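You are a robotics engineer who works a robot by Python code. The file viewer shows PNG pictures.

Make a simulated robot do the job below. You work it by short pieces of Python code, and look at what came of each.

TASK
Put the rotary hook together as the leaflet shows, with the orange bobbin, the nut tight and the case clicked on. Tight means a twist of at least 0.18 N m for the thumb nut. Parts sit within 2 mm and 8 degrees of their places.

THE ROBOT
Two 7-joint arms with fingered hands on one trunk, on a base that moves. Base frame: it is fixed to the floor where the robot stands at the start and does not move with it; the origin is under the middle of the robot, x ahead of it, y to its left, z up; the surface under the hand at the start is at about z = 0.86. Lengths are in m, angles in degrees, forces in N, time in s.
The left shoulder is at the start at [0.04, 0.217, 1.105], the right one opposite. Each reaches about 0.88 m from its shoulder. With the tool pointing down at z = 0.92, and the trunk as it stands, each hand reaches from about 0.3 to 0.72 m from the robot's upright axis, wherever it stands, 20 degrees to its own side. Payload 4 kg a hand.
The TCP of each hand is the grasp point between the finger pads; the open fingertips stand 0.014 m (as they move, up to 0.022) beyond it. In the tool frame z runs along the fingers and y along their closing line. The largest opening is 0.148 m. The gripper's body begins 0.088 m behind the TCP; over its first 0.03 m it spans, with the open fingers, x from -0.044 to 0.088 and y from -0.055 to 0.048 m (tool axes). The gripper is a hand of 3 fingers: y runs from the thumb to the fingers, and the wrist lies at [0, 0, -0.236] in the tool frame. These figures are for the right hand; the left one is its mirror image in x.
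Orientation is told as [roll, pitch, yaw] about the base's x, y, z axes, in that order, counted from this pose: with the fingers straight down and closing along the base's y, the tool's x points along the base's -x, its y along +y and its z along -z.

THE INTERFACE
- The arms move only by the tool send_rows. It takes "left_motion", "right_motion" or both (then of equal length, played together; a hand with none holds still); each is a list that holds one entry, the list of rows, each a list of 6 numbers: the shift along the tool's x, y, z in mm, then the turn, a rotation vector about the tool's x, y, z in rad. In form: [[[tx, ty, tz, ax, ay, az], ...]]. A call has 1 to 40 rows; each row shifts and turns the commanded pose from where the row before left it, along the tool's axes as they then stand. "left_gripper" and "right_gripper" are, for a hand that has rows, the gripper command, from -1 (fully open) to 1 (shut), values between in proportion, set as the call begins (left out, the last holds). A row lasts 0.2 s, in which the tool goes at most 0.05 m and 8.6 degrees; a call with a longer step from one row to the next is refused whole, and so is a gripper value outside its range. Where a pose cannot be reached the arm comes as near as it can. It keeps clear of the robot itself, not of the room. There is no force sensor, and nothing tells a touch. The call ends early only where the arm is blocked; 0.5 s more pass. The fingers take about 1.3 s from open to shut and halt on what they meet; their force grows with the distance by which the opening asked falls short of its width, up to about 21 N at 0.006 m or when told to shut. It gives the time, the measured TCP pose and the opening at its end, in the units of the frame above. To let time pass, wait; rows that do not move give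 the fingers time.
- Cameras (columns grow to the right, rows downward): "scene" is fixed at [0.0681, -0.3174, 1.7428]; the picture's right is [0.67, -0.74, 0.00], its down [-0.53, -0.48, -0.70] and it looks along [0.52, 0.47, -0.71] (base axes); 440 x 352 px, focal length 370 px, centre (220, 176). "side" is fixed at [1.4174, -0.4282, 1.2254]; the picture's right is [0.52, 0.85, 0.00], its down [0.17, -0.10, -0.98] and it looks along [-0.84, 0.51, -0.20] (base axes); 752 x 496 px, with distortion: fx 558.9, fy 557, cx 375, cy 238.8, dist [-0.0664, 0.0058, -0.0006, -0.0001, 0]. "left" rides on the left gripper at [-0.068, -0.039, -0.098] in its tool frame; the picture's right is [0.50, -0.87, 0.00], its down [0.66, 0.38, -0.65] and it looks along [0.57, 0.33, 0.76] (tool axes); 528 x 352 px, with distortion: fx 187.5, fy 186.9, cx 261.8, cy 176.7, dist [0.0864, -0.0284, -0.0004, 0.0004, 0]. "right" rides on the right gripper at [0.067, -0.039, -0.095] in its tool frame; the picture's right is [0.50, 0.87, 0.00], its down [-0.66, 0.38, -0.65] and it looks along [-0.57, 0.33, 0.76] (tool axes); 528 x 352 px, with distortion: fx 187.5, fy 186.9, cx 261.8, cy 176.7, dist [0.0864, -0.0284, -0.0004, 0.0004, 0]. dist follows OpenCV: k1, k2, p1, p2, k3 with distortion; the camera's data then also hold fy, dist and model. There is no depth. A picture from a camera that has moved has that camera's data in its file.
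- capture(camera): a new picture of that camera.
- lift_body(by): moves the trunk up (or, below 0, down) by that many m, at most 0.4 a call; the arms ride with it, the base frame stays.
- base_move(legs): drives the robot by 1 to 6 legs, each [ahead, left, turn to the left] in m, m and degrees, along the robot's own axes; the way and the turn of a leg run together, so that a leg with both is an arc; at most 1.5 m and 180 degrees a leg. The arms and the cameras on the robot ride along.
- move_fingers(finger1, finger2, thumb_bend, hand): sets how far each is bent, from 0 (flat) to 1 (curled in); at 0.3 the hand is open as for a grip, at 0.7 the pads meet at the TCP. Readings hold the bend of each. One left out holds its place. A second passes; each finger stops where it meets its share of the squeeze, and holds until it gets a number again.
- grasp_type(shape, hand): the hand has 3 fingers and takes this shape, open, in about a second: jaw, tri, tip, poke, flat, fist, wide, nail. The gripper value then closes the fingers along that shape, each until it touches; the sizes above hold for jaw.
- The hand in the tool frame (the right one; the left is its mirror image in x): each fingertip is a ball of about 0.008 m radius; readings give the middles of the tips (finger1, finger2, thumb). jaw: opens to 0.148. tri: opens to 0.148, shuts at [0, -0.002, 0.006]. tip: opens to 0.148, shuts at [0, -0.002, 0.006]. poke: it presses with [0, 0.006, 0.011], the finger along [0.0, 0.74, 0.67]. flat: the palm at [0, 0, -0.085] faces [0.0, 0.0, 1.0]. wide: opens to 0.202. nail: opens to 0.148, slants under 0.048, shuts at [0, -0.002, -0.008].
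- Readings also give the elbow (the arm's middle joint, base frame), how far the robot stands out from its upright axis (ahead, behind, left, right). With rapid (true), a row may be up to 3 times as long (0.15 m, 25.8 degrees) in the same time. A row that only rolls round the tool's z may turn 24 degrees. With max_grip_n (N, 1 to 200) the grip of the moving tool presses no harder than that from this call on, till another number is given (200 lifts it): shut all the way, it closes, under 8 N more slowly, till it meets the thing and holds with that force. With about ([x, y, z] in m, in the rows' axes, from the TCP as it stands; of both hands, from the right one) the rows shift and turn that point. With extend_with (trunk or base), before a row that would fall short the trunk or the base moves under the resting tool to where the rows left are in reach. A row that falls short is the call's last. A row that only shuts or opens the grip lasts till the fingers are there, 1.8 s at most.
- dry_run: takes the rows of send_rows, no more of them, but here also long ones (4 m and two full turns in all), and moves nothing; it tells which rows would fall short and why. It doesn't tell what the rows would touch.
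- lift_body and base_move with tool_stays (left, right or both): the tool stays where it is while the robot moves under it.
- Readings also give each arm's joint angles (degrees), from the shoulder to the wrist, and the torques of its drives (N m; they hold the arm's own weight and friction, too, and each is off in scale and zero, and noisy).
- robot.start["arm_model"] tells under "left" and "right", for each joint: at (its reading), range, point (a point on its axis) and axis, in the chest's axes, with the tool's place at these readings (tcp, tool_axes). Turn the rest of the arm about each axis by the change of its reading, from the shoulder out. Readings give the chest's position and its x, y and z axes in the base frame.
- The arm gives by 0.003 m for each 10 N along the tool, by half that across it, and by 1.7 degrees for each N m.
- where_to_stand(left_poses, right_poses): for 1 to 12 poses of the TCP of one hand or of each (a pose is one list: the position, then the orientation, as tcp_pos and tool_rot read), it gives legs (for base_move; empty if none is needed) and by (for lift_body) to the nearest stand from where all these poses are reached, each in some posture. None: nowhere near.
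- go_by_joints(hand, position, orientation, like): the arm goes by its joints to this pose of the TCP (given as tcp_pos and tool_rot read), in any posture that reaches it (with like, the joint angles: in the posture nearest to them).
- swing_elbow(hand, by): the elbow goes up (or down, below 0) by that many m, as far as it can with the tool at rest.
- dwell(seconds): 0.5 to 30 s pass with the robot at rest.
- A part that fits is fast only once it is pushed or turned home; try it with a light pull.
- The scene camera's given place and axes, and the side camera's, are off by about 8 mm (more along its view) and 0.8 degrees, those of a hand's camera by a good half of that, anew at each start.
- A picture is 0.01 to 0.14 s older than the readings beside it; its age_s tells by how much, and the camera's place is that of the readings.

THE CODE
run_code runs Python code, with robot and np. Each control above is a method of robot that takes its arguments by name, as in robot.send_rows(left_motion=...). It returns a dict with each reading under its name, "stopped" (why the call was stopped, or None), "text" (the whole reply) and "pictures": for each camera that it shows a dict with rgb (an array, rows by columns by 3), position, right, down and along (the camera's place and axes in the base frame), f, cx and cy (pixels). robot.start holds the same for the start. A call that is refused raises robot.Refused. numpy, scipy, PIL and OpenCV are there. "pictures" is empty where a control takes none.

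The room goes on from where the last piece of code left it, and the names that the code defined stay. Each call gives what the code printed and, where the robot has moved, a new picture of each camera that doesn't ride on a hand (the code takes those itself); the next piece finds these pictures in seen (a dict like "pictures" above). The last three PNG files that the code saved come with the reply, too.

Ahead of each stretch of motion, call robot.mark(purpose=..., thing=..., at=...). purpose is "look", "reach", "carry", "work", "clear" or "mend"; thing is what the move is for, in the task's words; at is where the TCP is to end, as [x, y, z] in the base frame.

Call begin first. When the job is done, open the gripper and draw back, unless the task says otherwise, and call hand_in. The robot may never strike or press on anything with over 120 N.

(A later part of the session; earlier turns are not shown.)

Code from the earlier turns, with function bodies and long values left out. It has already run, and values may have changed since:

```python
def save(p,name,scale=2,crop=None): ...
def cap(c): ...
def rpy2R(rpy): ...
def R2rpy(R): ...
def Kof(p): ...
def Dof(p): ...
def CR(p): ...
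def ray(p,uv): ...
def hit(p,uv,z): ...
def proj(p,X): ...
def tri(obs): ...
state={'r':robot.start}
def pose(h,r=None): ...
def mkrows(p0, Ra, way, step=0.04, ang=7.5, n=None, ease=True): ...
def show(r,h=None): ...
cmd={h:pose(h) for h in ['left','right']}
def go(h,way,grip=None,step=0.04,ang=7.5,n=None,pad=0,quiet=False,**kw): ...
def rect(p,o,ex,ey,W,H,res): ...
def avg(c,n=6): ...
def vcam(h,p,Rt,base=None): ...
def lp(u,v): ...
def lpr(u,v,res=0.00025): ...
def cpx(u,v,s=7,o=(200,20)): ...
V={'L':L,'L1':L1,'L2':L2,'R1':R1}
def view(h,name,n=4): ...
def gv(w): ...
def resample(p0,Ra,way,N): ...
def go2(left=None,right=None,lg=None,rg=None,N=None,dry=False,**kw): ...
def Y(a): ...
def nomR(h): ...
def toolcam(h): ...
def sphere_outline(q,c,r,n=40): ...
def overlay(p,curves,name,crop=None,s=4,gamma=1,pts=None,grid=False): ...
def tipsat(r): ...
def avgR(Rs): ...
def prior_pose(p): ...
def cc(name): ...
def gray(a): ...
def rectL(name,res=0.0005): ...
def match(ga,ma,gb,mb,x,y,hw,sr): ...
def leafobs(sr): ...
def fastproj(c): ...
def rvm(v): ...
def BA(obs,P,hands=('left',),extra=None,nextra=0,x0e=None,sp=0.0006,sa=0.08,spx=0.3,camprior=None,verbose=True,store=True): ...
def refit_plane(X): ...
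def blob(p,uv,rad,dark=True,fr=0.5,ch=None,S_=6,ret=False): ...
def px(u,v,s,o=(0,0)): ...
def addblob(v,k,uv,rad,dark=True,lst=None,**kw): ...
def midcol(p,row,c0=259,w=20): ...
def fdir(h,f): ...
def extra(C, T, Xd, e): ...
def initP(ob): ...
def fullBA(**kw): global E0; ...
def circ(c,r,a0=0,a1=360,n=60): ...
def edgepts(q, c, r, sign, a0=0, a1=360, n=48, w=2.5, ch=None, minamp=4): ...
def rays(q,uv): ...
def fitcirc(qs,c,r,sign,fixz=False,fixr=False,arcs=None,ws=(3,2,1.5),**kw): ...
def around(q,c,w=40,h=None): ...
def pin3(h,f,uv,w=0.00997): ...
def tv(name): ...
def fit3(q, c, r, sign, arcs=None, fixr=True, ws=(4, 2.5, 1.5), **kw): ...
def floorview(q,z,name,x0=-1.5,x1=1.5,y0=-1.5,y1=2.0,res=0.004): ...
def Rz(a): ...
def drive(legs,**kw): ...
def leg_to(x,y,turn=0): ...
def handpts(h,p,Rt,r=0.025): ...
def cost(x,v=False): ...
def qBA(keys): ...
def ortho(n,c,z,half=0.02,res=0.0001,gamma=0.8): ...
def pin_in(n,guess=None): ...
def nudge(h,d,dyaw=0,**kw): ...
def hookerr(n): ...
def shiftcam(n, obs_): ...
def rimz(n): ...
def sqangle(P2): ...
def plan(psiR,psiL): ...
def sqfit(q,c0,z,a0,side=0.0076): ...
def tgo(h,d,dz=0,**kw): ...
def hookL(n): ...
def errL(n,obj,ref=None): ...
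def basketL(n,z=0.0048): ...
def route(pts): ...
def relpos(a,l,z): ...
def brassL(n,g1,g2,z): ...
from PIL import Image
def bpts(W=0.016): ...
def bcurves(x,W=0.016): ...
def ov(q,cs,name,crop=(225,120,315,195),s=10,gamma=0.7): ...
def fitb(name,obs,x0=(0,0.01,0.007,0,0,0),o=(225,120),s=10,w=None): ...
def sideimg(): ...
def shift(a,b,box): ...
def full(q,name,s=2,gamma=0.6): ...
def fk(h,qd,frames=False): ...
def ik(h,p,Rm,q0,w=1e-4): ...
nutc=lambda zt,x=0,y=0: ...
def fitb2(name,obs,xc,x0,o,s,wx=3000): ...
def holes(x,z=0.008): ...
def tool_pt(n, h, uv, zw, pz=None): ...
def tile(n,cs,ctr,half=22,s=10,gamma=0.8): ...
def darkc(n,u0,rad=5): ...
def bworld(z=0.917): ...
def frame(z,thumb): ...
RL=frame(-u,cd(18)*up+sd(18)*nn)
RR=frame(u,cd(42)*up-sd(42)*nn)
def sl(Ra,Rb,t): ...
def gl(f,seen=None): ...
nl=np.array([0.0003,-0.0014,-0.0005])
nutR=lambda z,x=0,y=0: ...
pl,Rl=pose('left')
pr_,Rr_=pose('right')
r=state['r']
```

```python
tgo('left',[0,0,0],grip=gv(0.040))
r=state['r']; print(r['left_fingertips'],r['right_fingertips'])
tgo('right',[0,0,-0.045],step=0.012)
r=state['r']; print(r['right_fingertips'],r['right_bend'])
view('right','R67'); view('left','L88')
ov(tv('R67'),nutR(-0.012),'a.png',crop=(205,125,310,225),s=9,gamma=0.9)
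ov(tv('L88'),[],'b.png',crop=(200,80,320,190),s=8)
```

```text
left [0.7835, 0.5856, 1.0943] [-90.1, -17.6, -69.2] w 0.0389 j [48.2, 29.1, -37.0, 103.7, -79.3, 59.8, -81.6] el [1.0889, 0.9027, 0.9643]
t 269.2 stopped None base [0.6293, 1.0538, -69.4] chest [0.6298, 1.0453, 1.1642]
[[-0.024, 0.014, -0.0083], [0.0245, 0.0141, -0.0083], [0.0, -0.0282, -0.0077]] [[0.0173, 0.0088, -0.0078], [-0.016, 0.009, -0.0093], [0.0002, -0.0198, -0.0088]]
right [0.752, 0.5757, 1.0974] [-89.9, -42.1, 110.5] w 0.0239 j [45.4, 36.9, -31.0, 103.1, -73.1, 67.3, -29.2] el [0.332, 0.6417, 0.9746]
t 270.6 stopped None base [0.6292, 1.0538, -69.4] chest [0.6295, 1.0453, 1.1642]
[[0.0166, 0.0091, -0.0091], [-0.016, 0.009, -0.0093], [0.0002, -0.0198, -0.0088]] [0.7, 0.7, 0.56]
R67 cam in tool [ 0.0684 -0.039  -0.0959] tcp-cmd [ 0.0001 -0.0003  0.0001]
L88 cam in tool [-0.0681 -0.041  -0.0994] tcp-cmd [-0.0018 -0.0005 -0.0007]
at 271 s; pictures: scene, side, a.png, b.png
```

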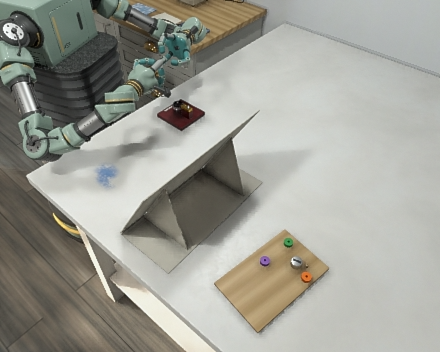

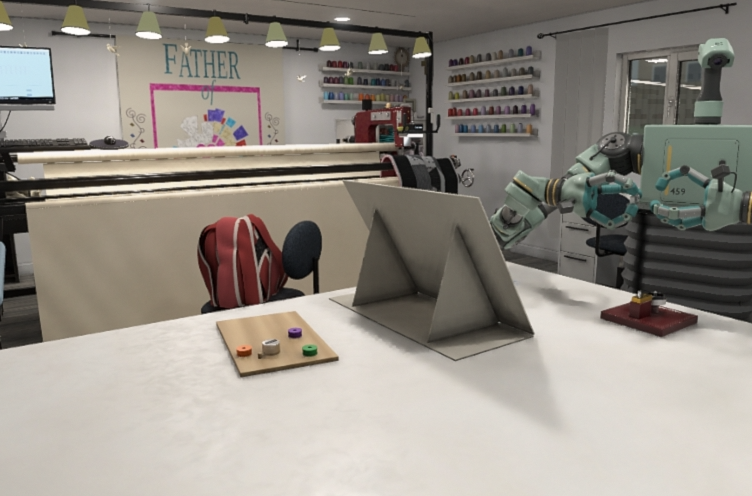

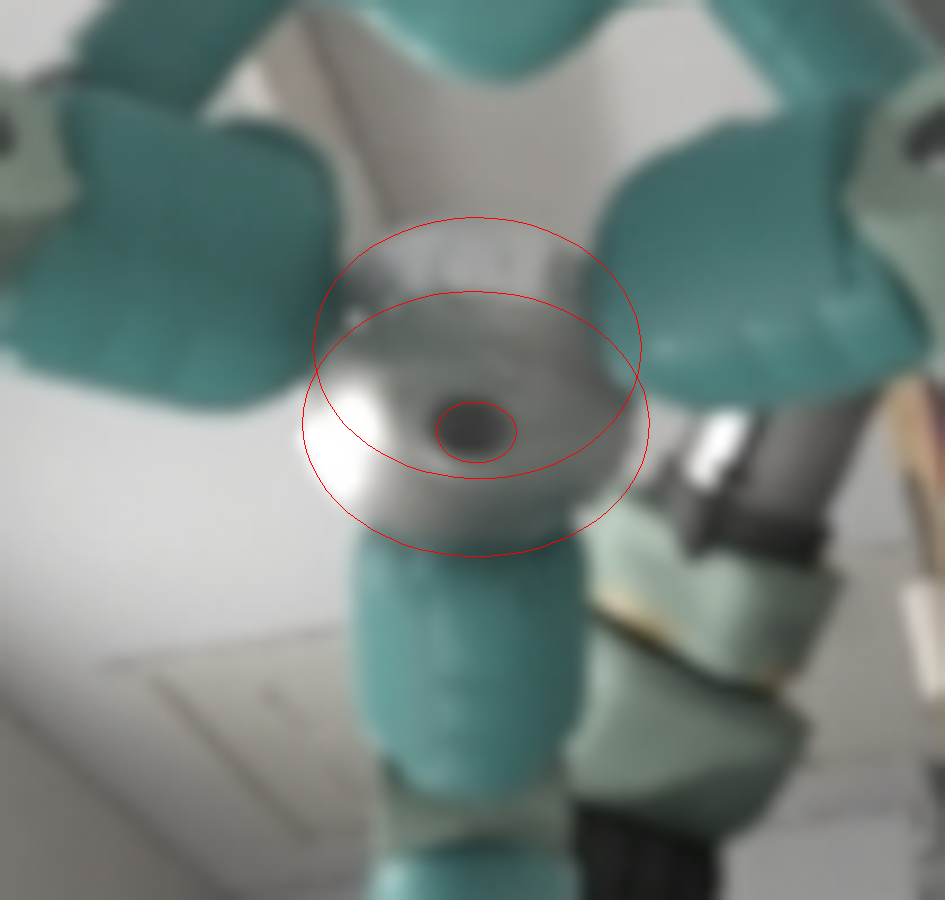

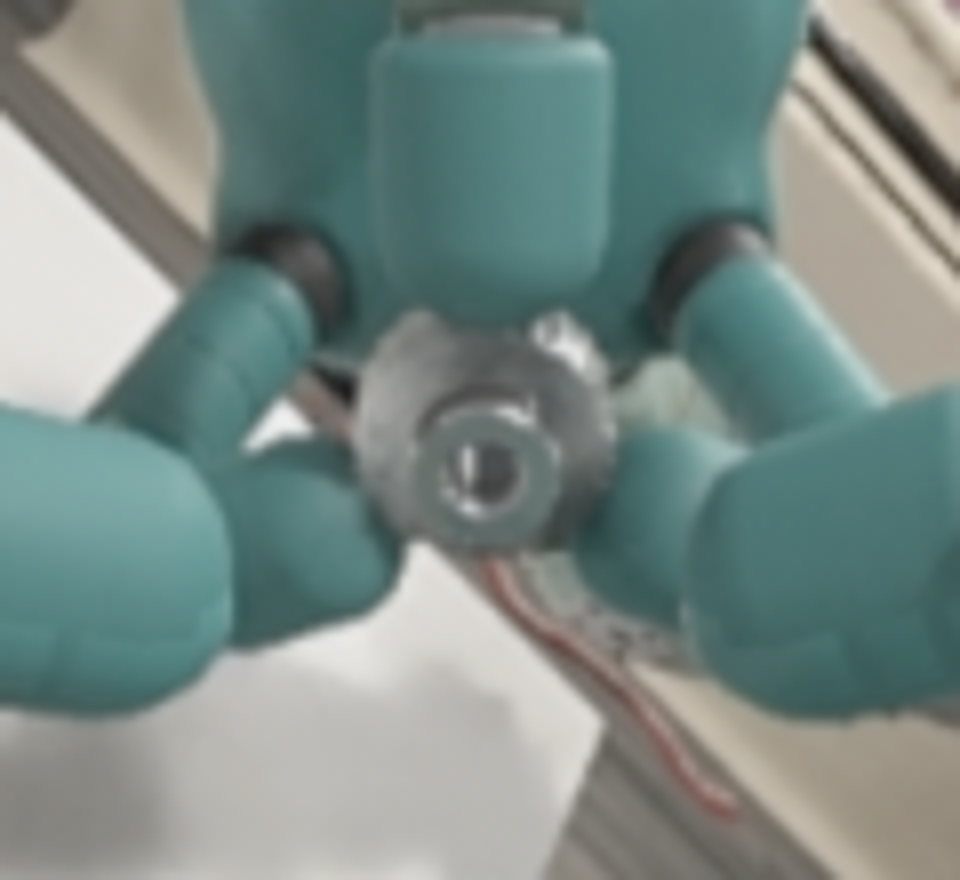

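```python
v=V['L3'] ; print(v['rgb'].shape)
im=Image.fromarray(np.uint8(np.clip(V['L1']['rgb'],0,255))) if 'L1' in V else None
im.resize((1584,1056),Image.LANCZOS).rotate(180).save('a.png')
Wr=[(np.array([0.735,0.55,1.09]),sl(RR,Y(70),0.35)),(np.array([0.76,0.525,1.05]),sl(RR,Y(70),0.9)),(np.array([0.80,0.516,1.0]),Y(135)),(np.array([0.813,0.5143,0.95]),Y(198))]
pl=relpos(0.43,0.245,1.19); print(pl)
Wl=[(np.array([0.89,0.61,1.115]),sl(RL,Y(16),0.3)),(np.array([0.98,0.67,1.16]),sl(RL,Y(16),0.75)),(pl,Y(16)),(pl+[0,0,0.0001],Y(16))]
go2(left=Wl,right=Wr,N=32,dry=True)
```

```text
(352, 528, 3)
[1.0098 0.7375 1.19  ]
32 every row is in reach
left fingertips at the last pose, as now bent (base frame): [[1.028, 0.758, 1.197], [0.982, 0.745, 1.197], [1.017, 0.711, 1.197]]
right fingertips at the last pose, as now bent (base frame): [[0.832, 0.51, 0.958], [0.8, 0.5, 0.958], [0.807, 0.532, 0.958]]
at 271 s; pictures: scene, side, a.png
```

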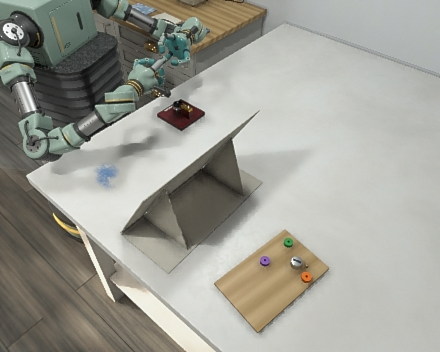

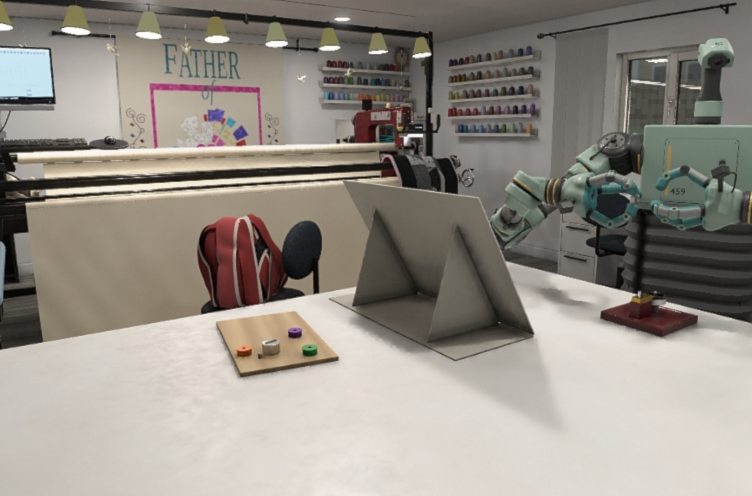

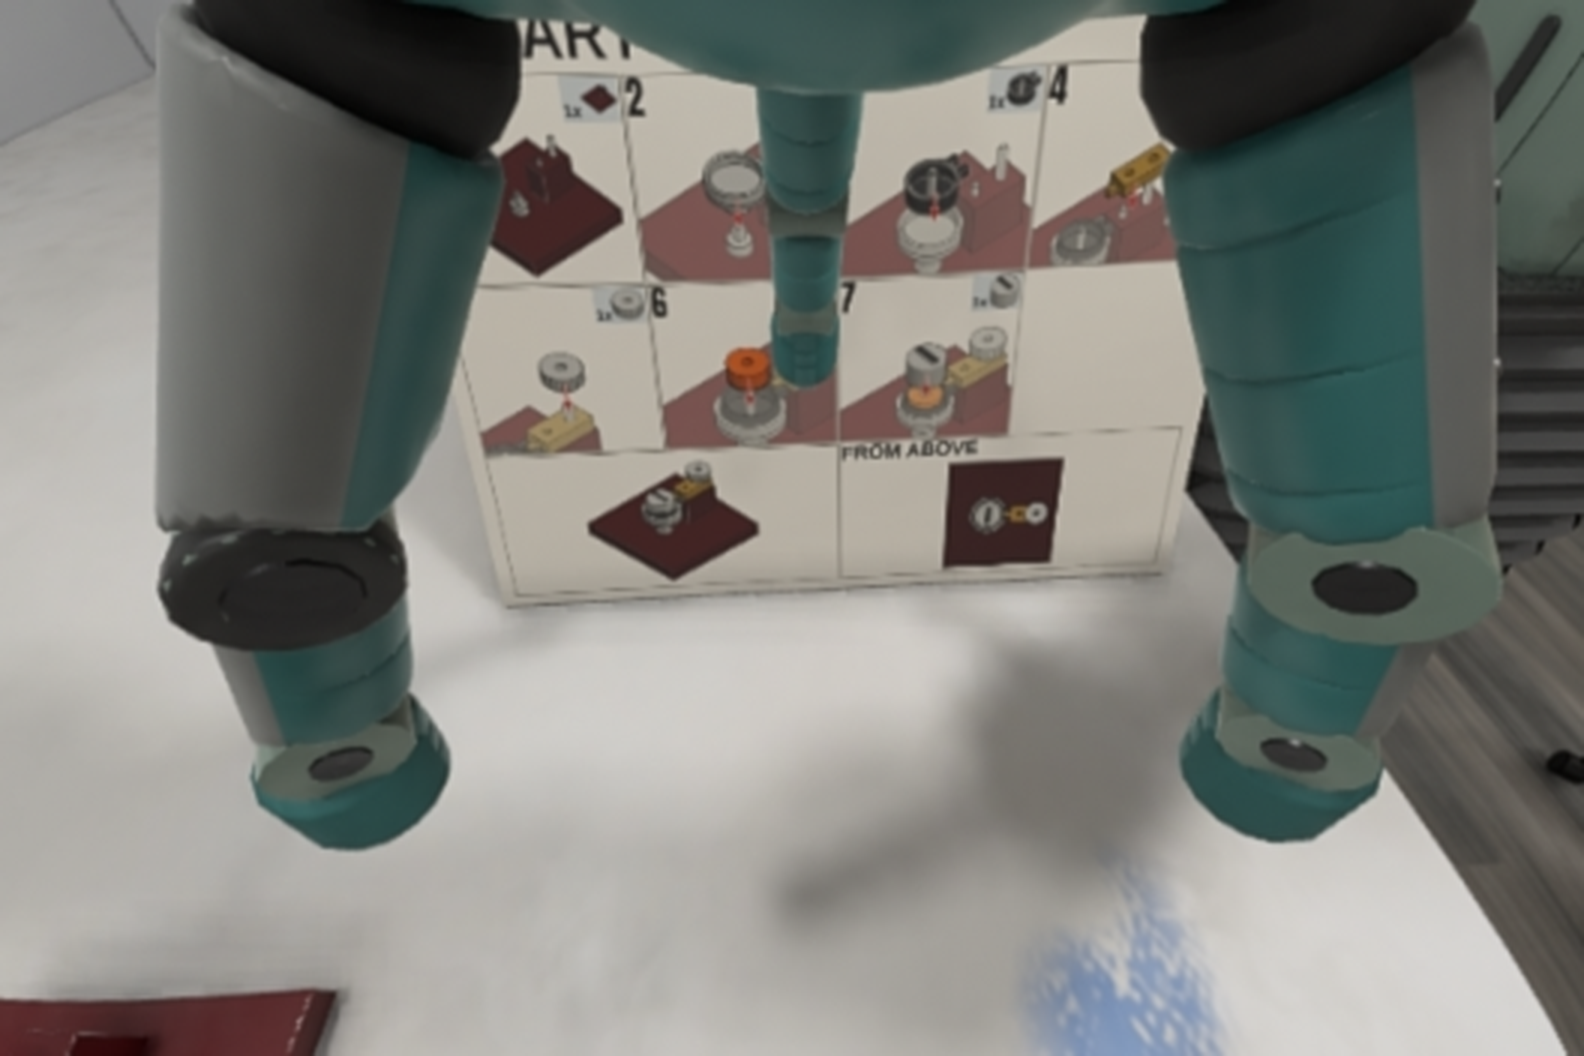

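```python
Wl[0]=(np.array([0.86,0.605,1.125]),sl(RL,Y(16),0.3))
robot.mark(purpose='carry',thing='thumb nut',at=[0.813,0.5143,0.93])
go2(left=Wl,right=Wr,N=32)
r=state['r']; print(r['right_fingertips'])
view('right','R68')
STUD=np.array([0.8127,0.5143,0.929])
ov(cc('R68'),bworld()+[circ(STUD,0.002)],'a.png',crop=(205,105,310,205),s=9,gamma=0.9)
ov(tv('R68'),nutR(-0.012),'b.png',crop=(205,125,310,225),s=9,gamma=0.9)
S1=sideimg();Image.fromarray(np.uint8(np.clip(S1,0,255))).crop((605,255,685,325)).resize((960,840),Image.BICUBIC).save('c.png')
```

```text
left [1.0087, 0.7372, 1.1893] [-0.2, 0.2, 16.0] w 0.0389 j [121.9, 44.9, -85.6, 100.2, -119.0, 144.2, -0.5] el [1.1479, 0.9543, 1.3155]
right [0.8136, 0.5128, 0.948] [0.0, -0.3, -162.2] w 0.0225 j [99.9, 9.2, -103.5, 72.0, -107.4, 98.6, -146.4] el [0.5405, 0.5887, 1.2223]
t 278.4 stopped None base [0.6293, 1.0538, -69.4] chest [0.6315, 1.0445, 1.1632]
[[0.0159, 0.0091, -0.0081], [-0.0157, 0.0089, -0.008], [0.0, -0.0206, -0.0071]]
R68 cam in tool [ 0.0665 -0.0392 -0.0974] tcp-cmd [ 0.0006 -0.0015 -0.002 ]
at 278 s; pictures: scene, side, a.png, b.png, c.png
```

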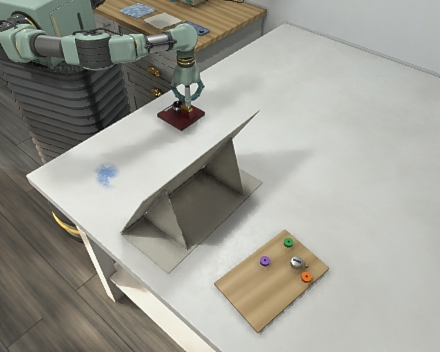

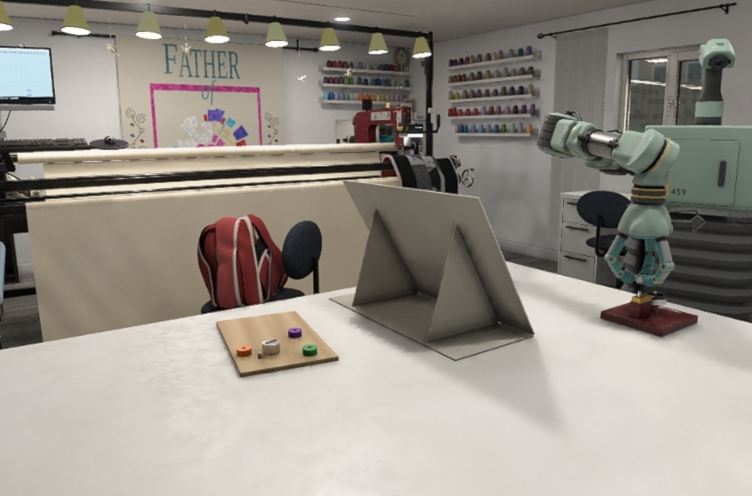

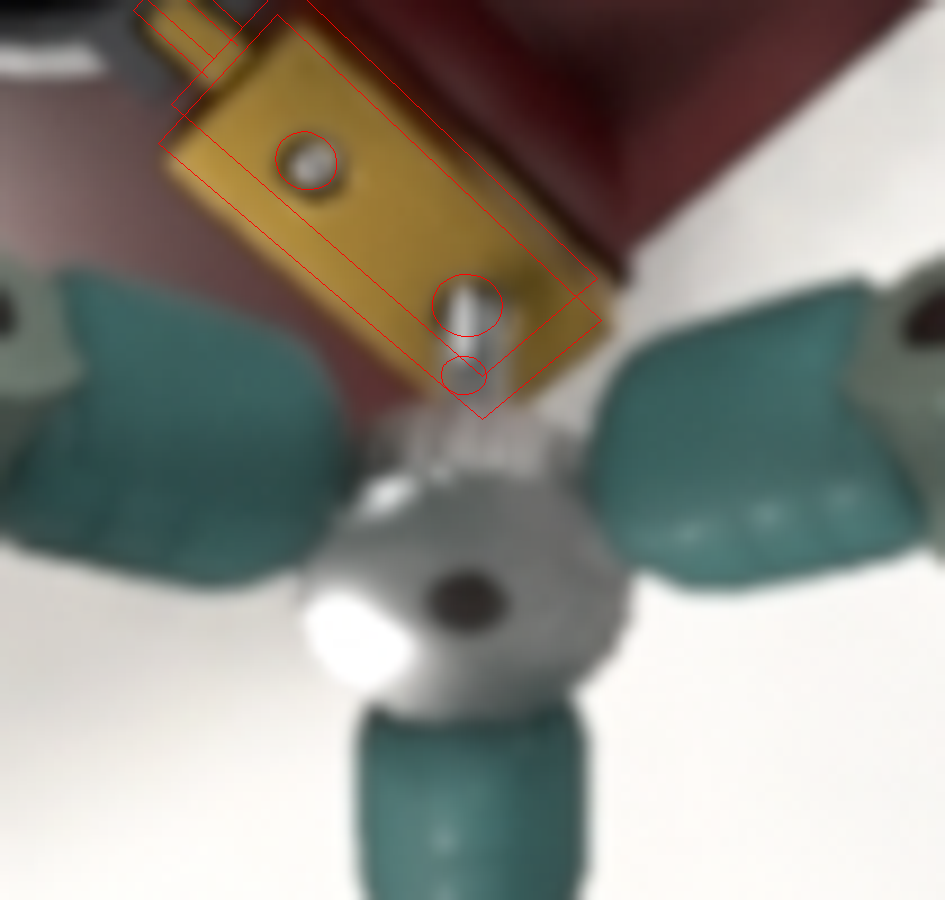

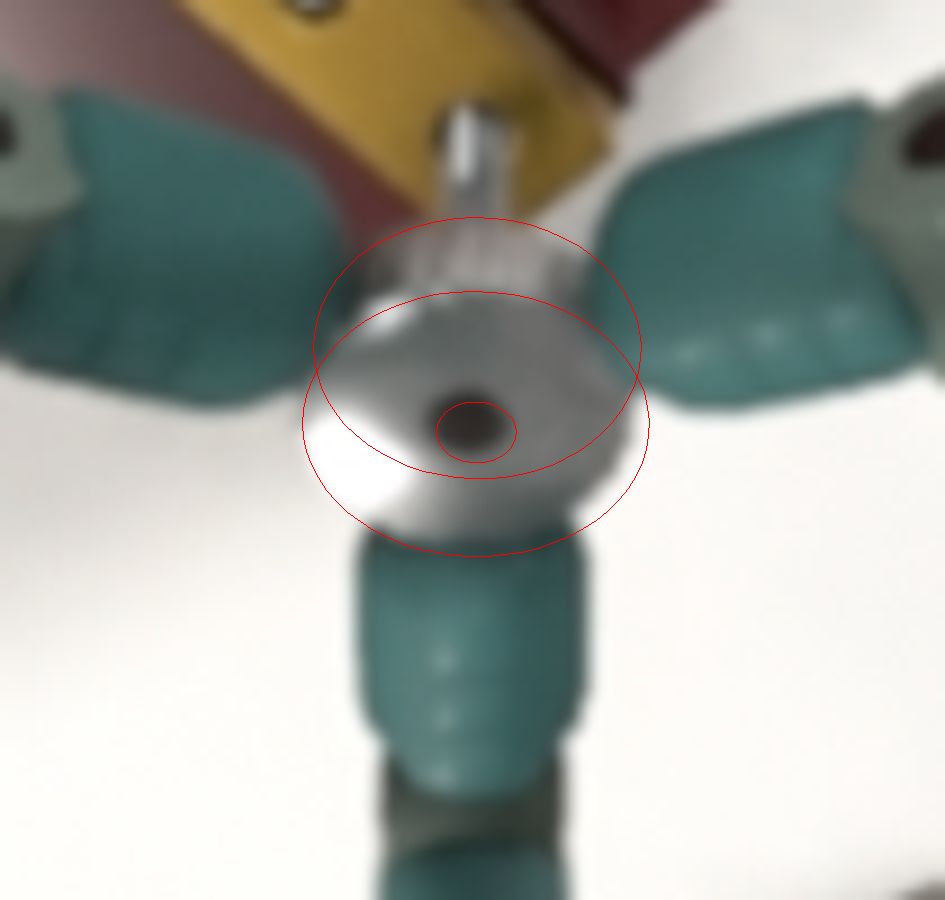

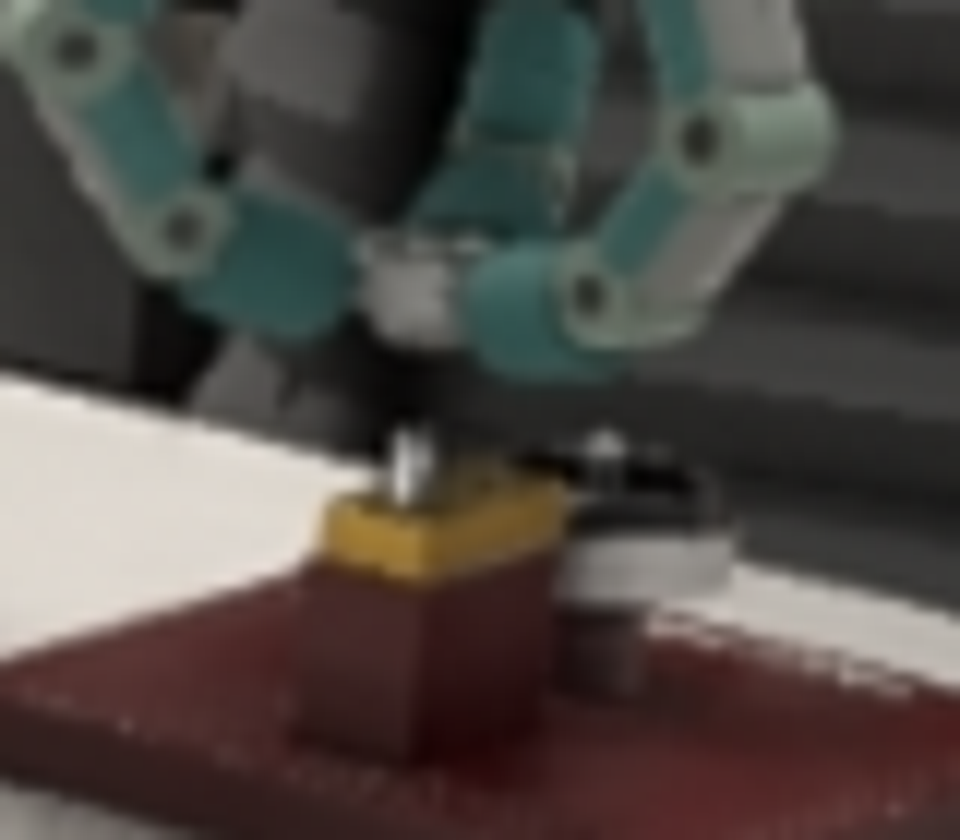

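```python
pz=0.9485
st=tool_pt('R68','right',px(475,383,9,(205,105)),0.929,pz)
sb=tool_pt('R68','right',px(476,313,9,(205,105)),0.917,pz)
nh=tool_pt('R68','right',px(468,423,9,(205,125)),pz+0.0117,pz)
print(st*1000,sb*1000,nh*1000, 'tips centre',np.mean(state['r']['right_fingertips'],0)*1000, cmd['right'][1].T@nh*1000)
d=((st+sb)/2-nh); d[2]=0
p=cmd['right'][0]+d; p[2]=0.9355
go('right',[(p,Y(205))],step=0.006,pad=1)
view('right','R69')
ov(cc('R69'),bworld()+[circ(STUD,0.002)],'a.png',crop=(205,105,310,205),s=9,gamma=0.9)
S1=sideimg();Image.fromarray(np.uint8(np.clip(S1,0,255))).crop((615,270,665,315)).resize((900,810),Image.BICUBIC).save('c.png')
```

```text
[ -0.0257   0.524  -19.5   ] [  0.0507   0.6366 -31.5   ] [ 0.0141  0.9013 11.7   ] tips centre [ 0.0667 -0.8667 -7.7333] [  0.292   -0.8528 -11.7   ]
right [0.8109, 0.5126, 0.9342] [0.3, -0.4, -155.1] w 0.0225 j [98.8, 9.3, -104.3, 72.4, -107.6, 96.6, -152.1] el [0.5413, 0.588, 1.2124]
t 279.5 stopped None base [0.6293, 1.0538, -69.4] chest [0.6316, 1.0445, 1.1632]
R69 cam in tool [ 0.0692 -0.0383 -0.0978] tcp-cmd [-0.0021 -0.0014 -0.0013]
at 280 s; pictures: scene, side, a.png, c.png
```

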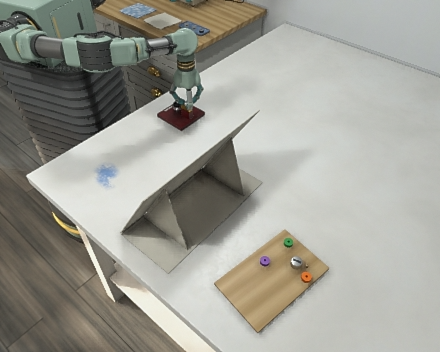

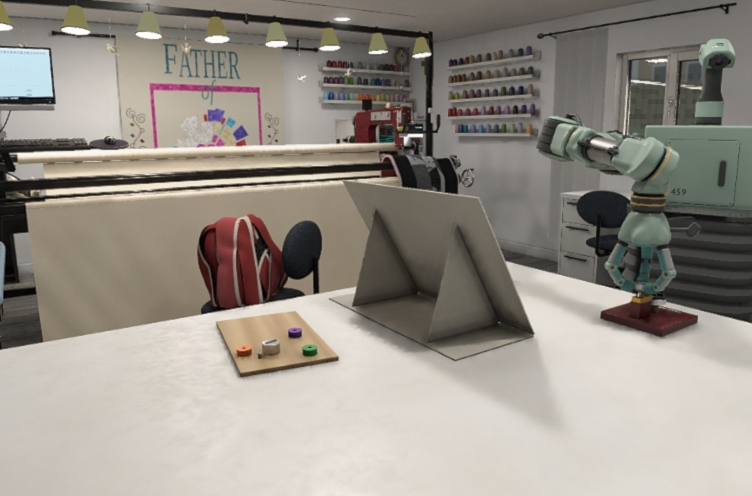

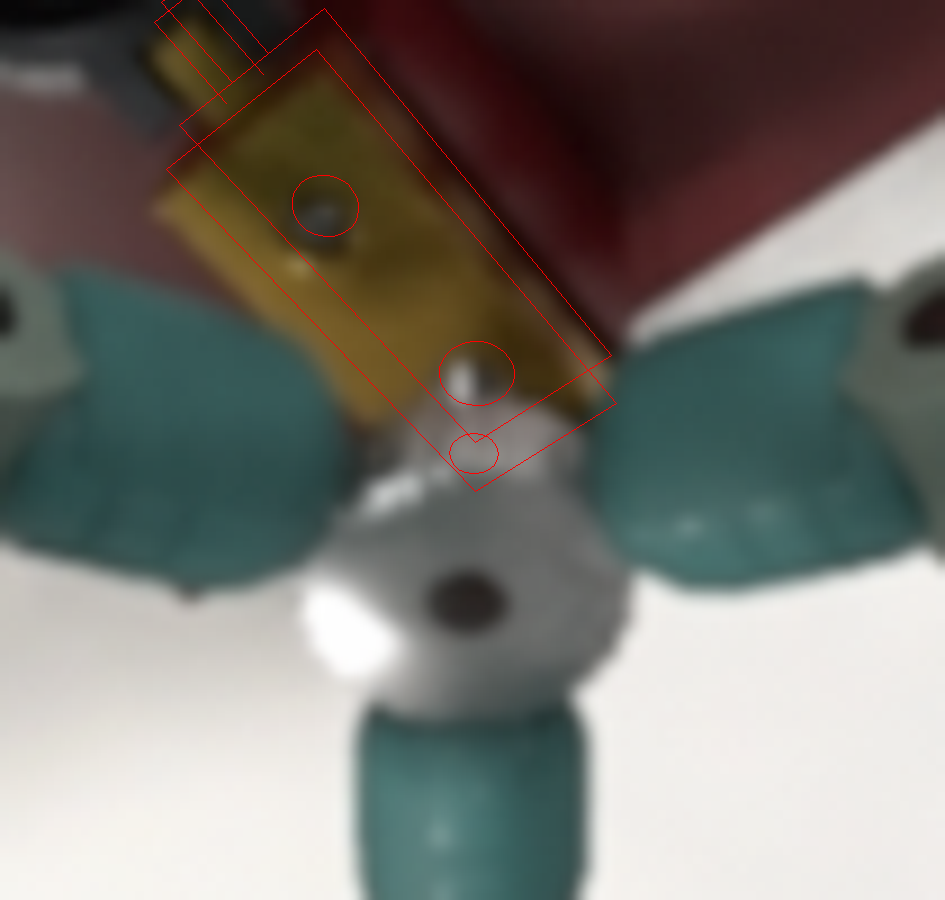

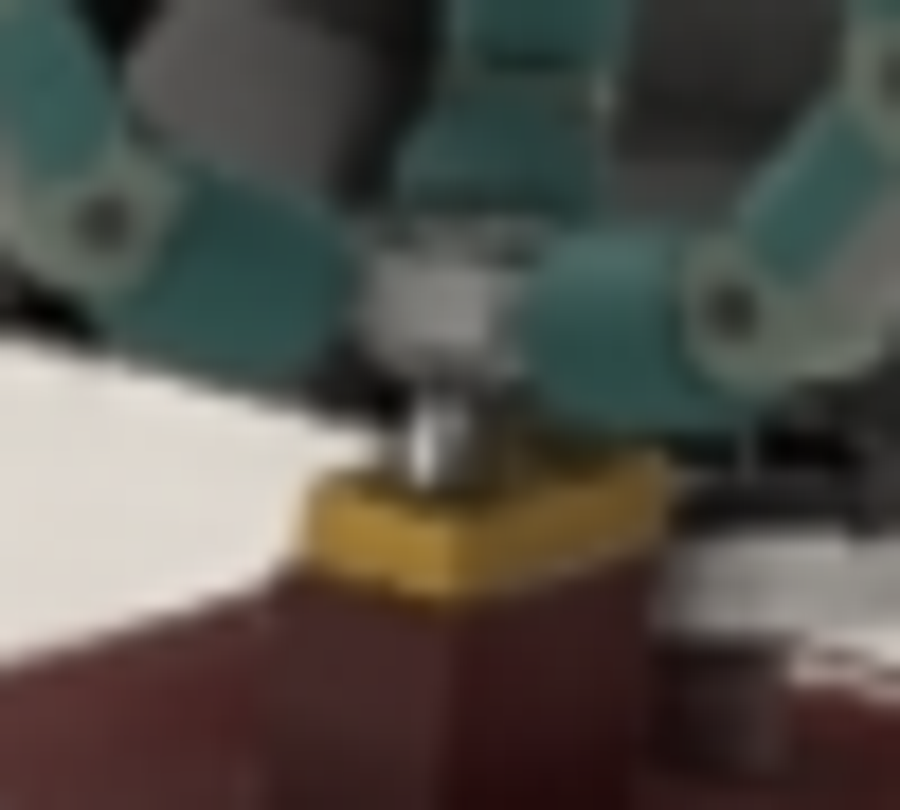

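```python
pn68=tool_pt('R68','right',px(312,166,9,(205,105)),0.917,0.9485)
pn68=Rz(-7)@pn68  # R68 was taken 7 degrees earlier in yaw
print('stud-pin in R68',(sb-pn68)*1000)
pz=0.9340
pn=tool_pt('R69','right',px(321,224,9,(205,105)),0.917,pz)
nh=tool_pt('R69','right',px(468,603,9,(205,105)),pz+0.0117,pz)
print('stud',(pn+sb-pn68)*1000,'nut',nh*1000)
d=(pn+sb-pn68)-nh; d[2]=0; print(d*1000)
S_a=S1
p=cmd['right'][0]+d
def nuthole(n): return np.round(darkc2(n,(256.5,171.5)),2)
def darkc2(n,u0,rad=6):
    g=np.float32(V[n]['rgb']).mean(2); uu=np.array(u0,float)
    for _ in range(4):
        yy,xx=np.mgrid[int(uu[1])-rad:int(uu[1])+rad+2,int(uu[0])-rad-1:int(uu[0])+rad+3]
        pp=g[yy,xx]; w=np.clip(np.percentile(pp,50)*0.75-pp,0,None)
        uu=np.array([(w*xx).sum(),(w*yy).sum()])/w.sum()
    return uu
print(nuthole('R69'))
go('right',[(p+[0,0,-0.001],Y(205)),(p+[0,0,-0.006],Y(205))],step=0.002,pad=1)
r=state['r']; print(r['right_fingertips'],r['right_joint torques'])
view('right','R70'); print(nuthole('R70'))
ov(tv('R70'),nutR(-0.012),'a.png',crop=(205,105,310,205),s=9,gamma=0.9)
S1=sideimg();Image.fromarray(np.uint8(np.clip(S1,0,255))).crop((615,270,665,315)).resize((900,810),Image.BICUBIC).save('c.png')
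print('hand',shift(S_a,S1,(632,200,668,235))*1.9,'nut',shift(S_a,S1,(634,280,645,292)))
```

```text
stud-pin in R68 [  0.9364 -20.3584  -0.    ]
stud [  0.2432   0.7619 -17.    ] nut [-0.0958  0.8963 11.7   ]
[ 0.3391 -0.1344  0.    ]
[256.61 171.31]
right [0.8135, 0.5131, 0.9292] [0.2, -0.4, -155.1] w 0.0225 j [98.3, 9.2, -104.4, 72.4, -107.8, 96.1, -151.7] el [0.5423, 0.586, 1.2067]
t 280.7 stopped None base [0.6292, 1.0538, -69.4] chest [0.6316, 1.0445, 1.1632]
[[0.0159, 0.0091, -0.0081], [-0.0157, 0.0089, -0.008], [0.0, -0.0206, -0.0071]] [18.13, 1.9, 4.91, -1.48, -0.18, 0.14, 0.06]
R70 cam in tool [ 0.0661 -0.039  -0.0959] tcp-cmd [ 0.0002 -0.0007 -0.0003]
[256.73 171.38]
hand [-0.798  5.472] nut [-0.29  2.12]
at 281 s; pictures: scene, side, a.png, c.png
```

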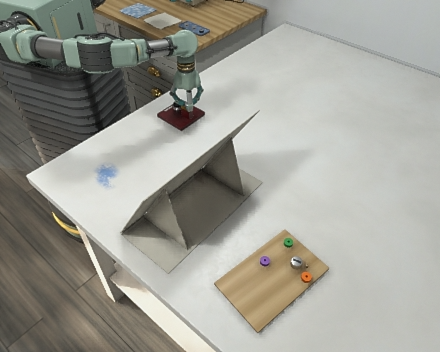

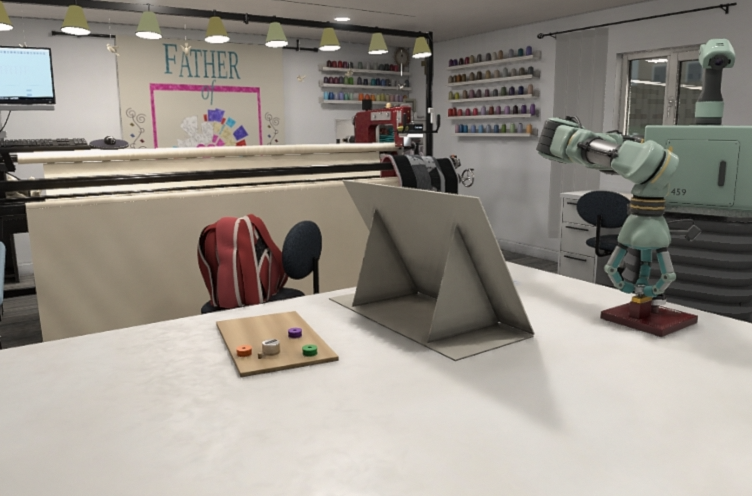

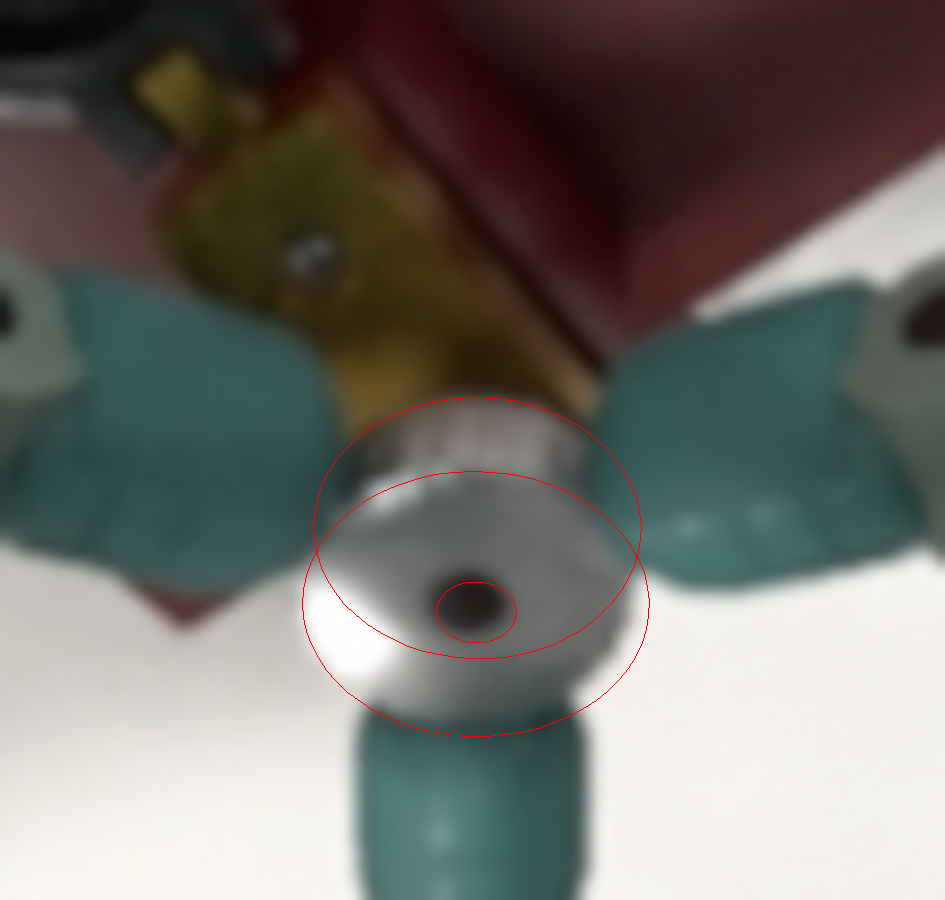

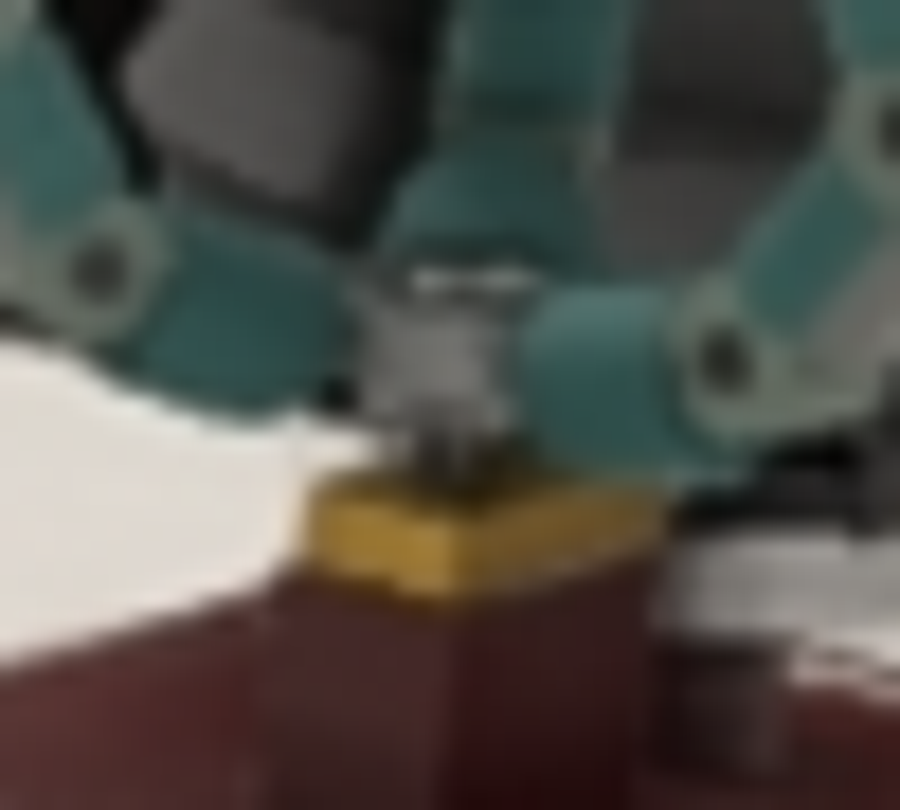

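```python
robot.mark(purpose='work',thing='thumb nut',at=[0.813,0.5143,0.92])
h0=nuthole('R70'); S_a=S1
for k in range(5):
    nudge('right',[0,0,-0.002],quiet=True)
    r=state['r']; n=f'R7{k+1}'; view('right',n); S1=sideimg(); hh=nuthole(n)
    sh=shift(S_a,S1,(632,200,668,235))*1.9; S_a=S1
    print(round(cmd['right'][0][2],4),r['right_tcp_pos'],'hole',hh-h0,'hand',sh,r['right_joint torques'])
    if hh[1]-h0[1]>0.45 or sh[1]<1.0: break
print(r['right_fingertips'])
ov(tv(n),nutR(-0.012),'a.png',crop=(205,105,310,205),s=9,gamma=0.9)
Image.fromarray(np.uint8(np.clip(S1,0,255))).crop((615,270,665,315)).resize((900,810),Image.BICUBIC).save('c.png')
```

```text
R71 cam in tool [ 0.0665 -0.0391 -0.0953] tcp-cmd [ 0.0001 -0.0016  0.0003]
0.9275 [0.8134, 0.5122, 0.9278] hole [-0.15  0.05] hand [-0.152  2.052] [18.3, 1.45, 4.52, -2.24, -0.13, 0.18, -0.04]
R72 cam in tool [ 0.0668 -0.037  -0.0946] tcp-cmd [-0.0005 -0.0005  0.0013]
0.9255 [0.8128, 0.5133, 0.9268] hole [-0.68  0.04] hand [0.152 1.463] [18.82, 0.74, 4.61, -2.25, -0.28, 0.03, 0.05]
R73 cam in tool [ 0.0673 -0.0375 -0.0966] tcp-cmd [-0.0007 -0.0007  0.0005]
0.9235 [0.8126, 0.5131, 0.924] hole [-0.6   0.09] hand [-0.418  1.539] [17.99, 1.27, 4.59, -1.81, -0.35, -0.03, 0.03]
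R74 cam in tool [ 0.0669 -0.0381 -0.0969] tcp-cmd [ 0.0005 -0.0003  0.0013]
0.9215 [0.8138, 0.5135, 0.9228] hole [-1.46  1.74] hand [0.095 1.406] [17.21, -0.44, 3.95, -2.01, -0.24, -0.07, 0.02]
[[0.0164, 0.009, -0.0094], [-0.0157, 0.0089, -0.008], [-0.0002, -0.0196, -0.0085]]
at 283 s; pictures: scene, side, a.png, c.png
```

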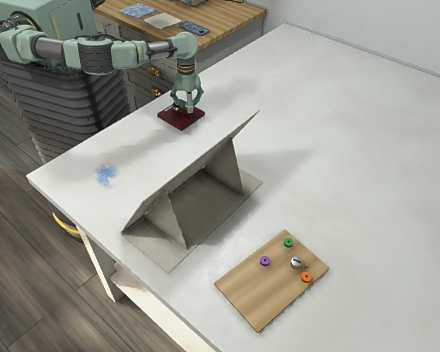

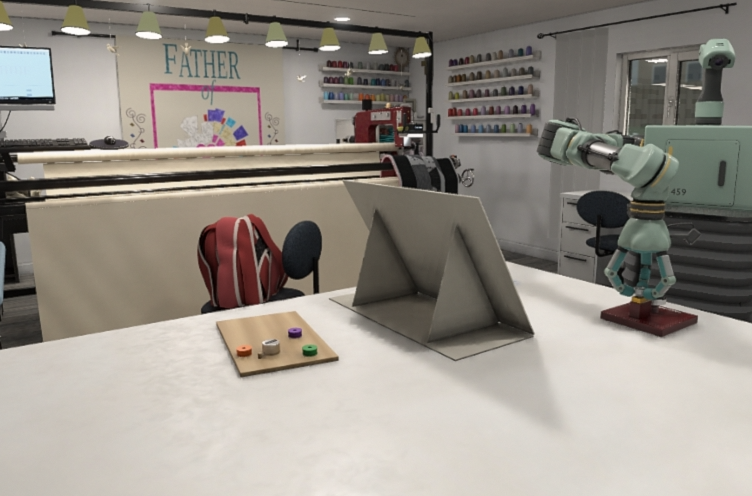

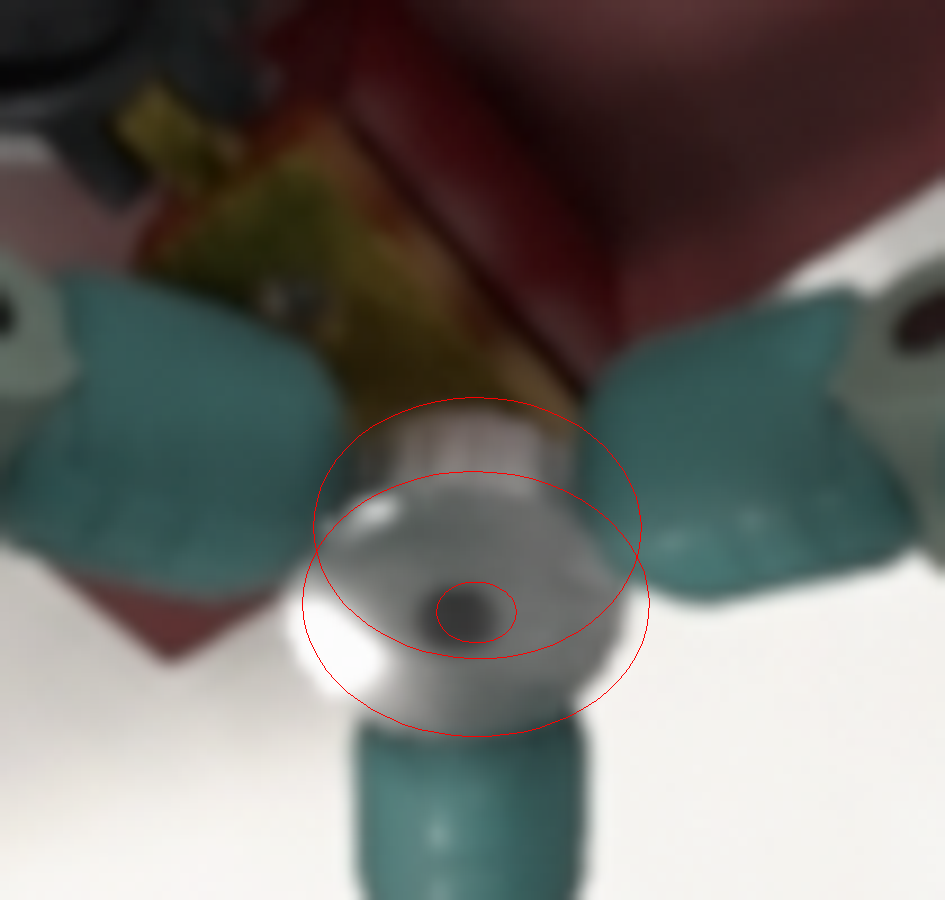

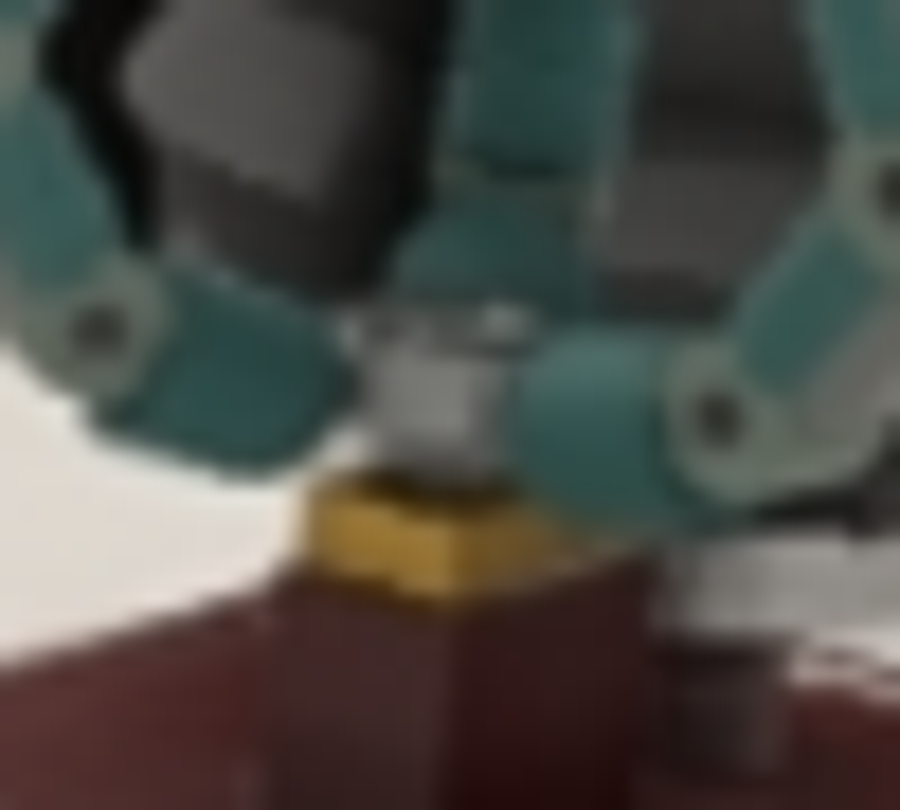

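```python
nh=tool_pt('R74','right',nuthole('R74'),0.9228+0.0134,0.9228); print(nh*1000)
p=cmd['right'][0]+np.r_[nh[:2]*0.7,0]
go('right',[(p,Y(205))],quiet=True)
yaw=205.
def turn(dy,per=16,**kw):
    global yaw
    n=int(np.ceil(abs(dy)/per)); rows=[[0,0,0,0,0,float(np.radians(-dy/n))]]*n
    r=robot.send_rows(right_motion=[rows],**kw); state['r']=r
    yaw+=dy; cmd['right']=(cmd['right'][0],Y(yaw))
    print('yaw',yaw,r['stopped'],r['right_tcp_pos'],r['right_tool_rot'],'j7',r['right_joint angles'][6],'tq',r['right_joint torques'],r['right_fingertips'],'t',r['time'])
    return r
S_a=sideimg()
turn(-120)
view('right','R75'); print(nuthole('R75')-h0)
ov(tv('R75'),nutR(-0.012),'a.png',crop=(205,105,310,205),s=9,gamma=0.9)
S1=sideimg();Image.fromarray(np.uint8(np.clip(S1,0,255))).crop((615,270,665,315)).resize((900,810),Image.BICUBIC).save('c.png')
```

```text
[-0.7592  1.4109 13.4   ]
yaw 85.0 None [0.8102, 0.5139, 0.9216] [0.1, 0.2, 84.9] j7 -35.6 tq [17.91, -0.31, 4.63, -0.95, -0.23, -0.14, 0.1] [[0.0164, 0.009, -0.0094], [-0.0163, 0.0093, -0.0092], [-0.0002, -0.0196, -0.0085]] t 285.4
R75 cam in tool [ 0.0681 -0.0413 -0.0965] tcp-cmd [-0.0026 -0.0009  0.0001]
[-0.23  2.24]
at 285 s; pictures: scene, side, a.png, c.png
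```

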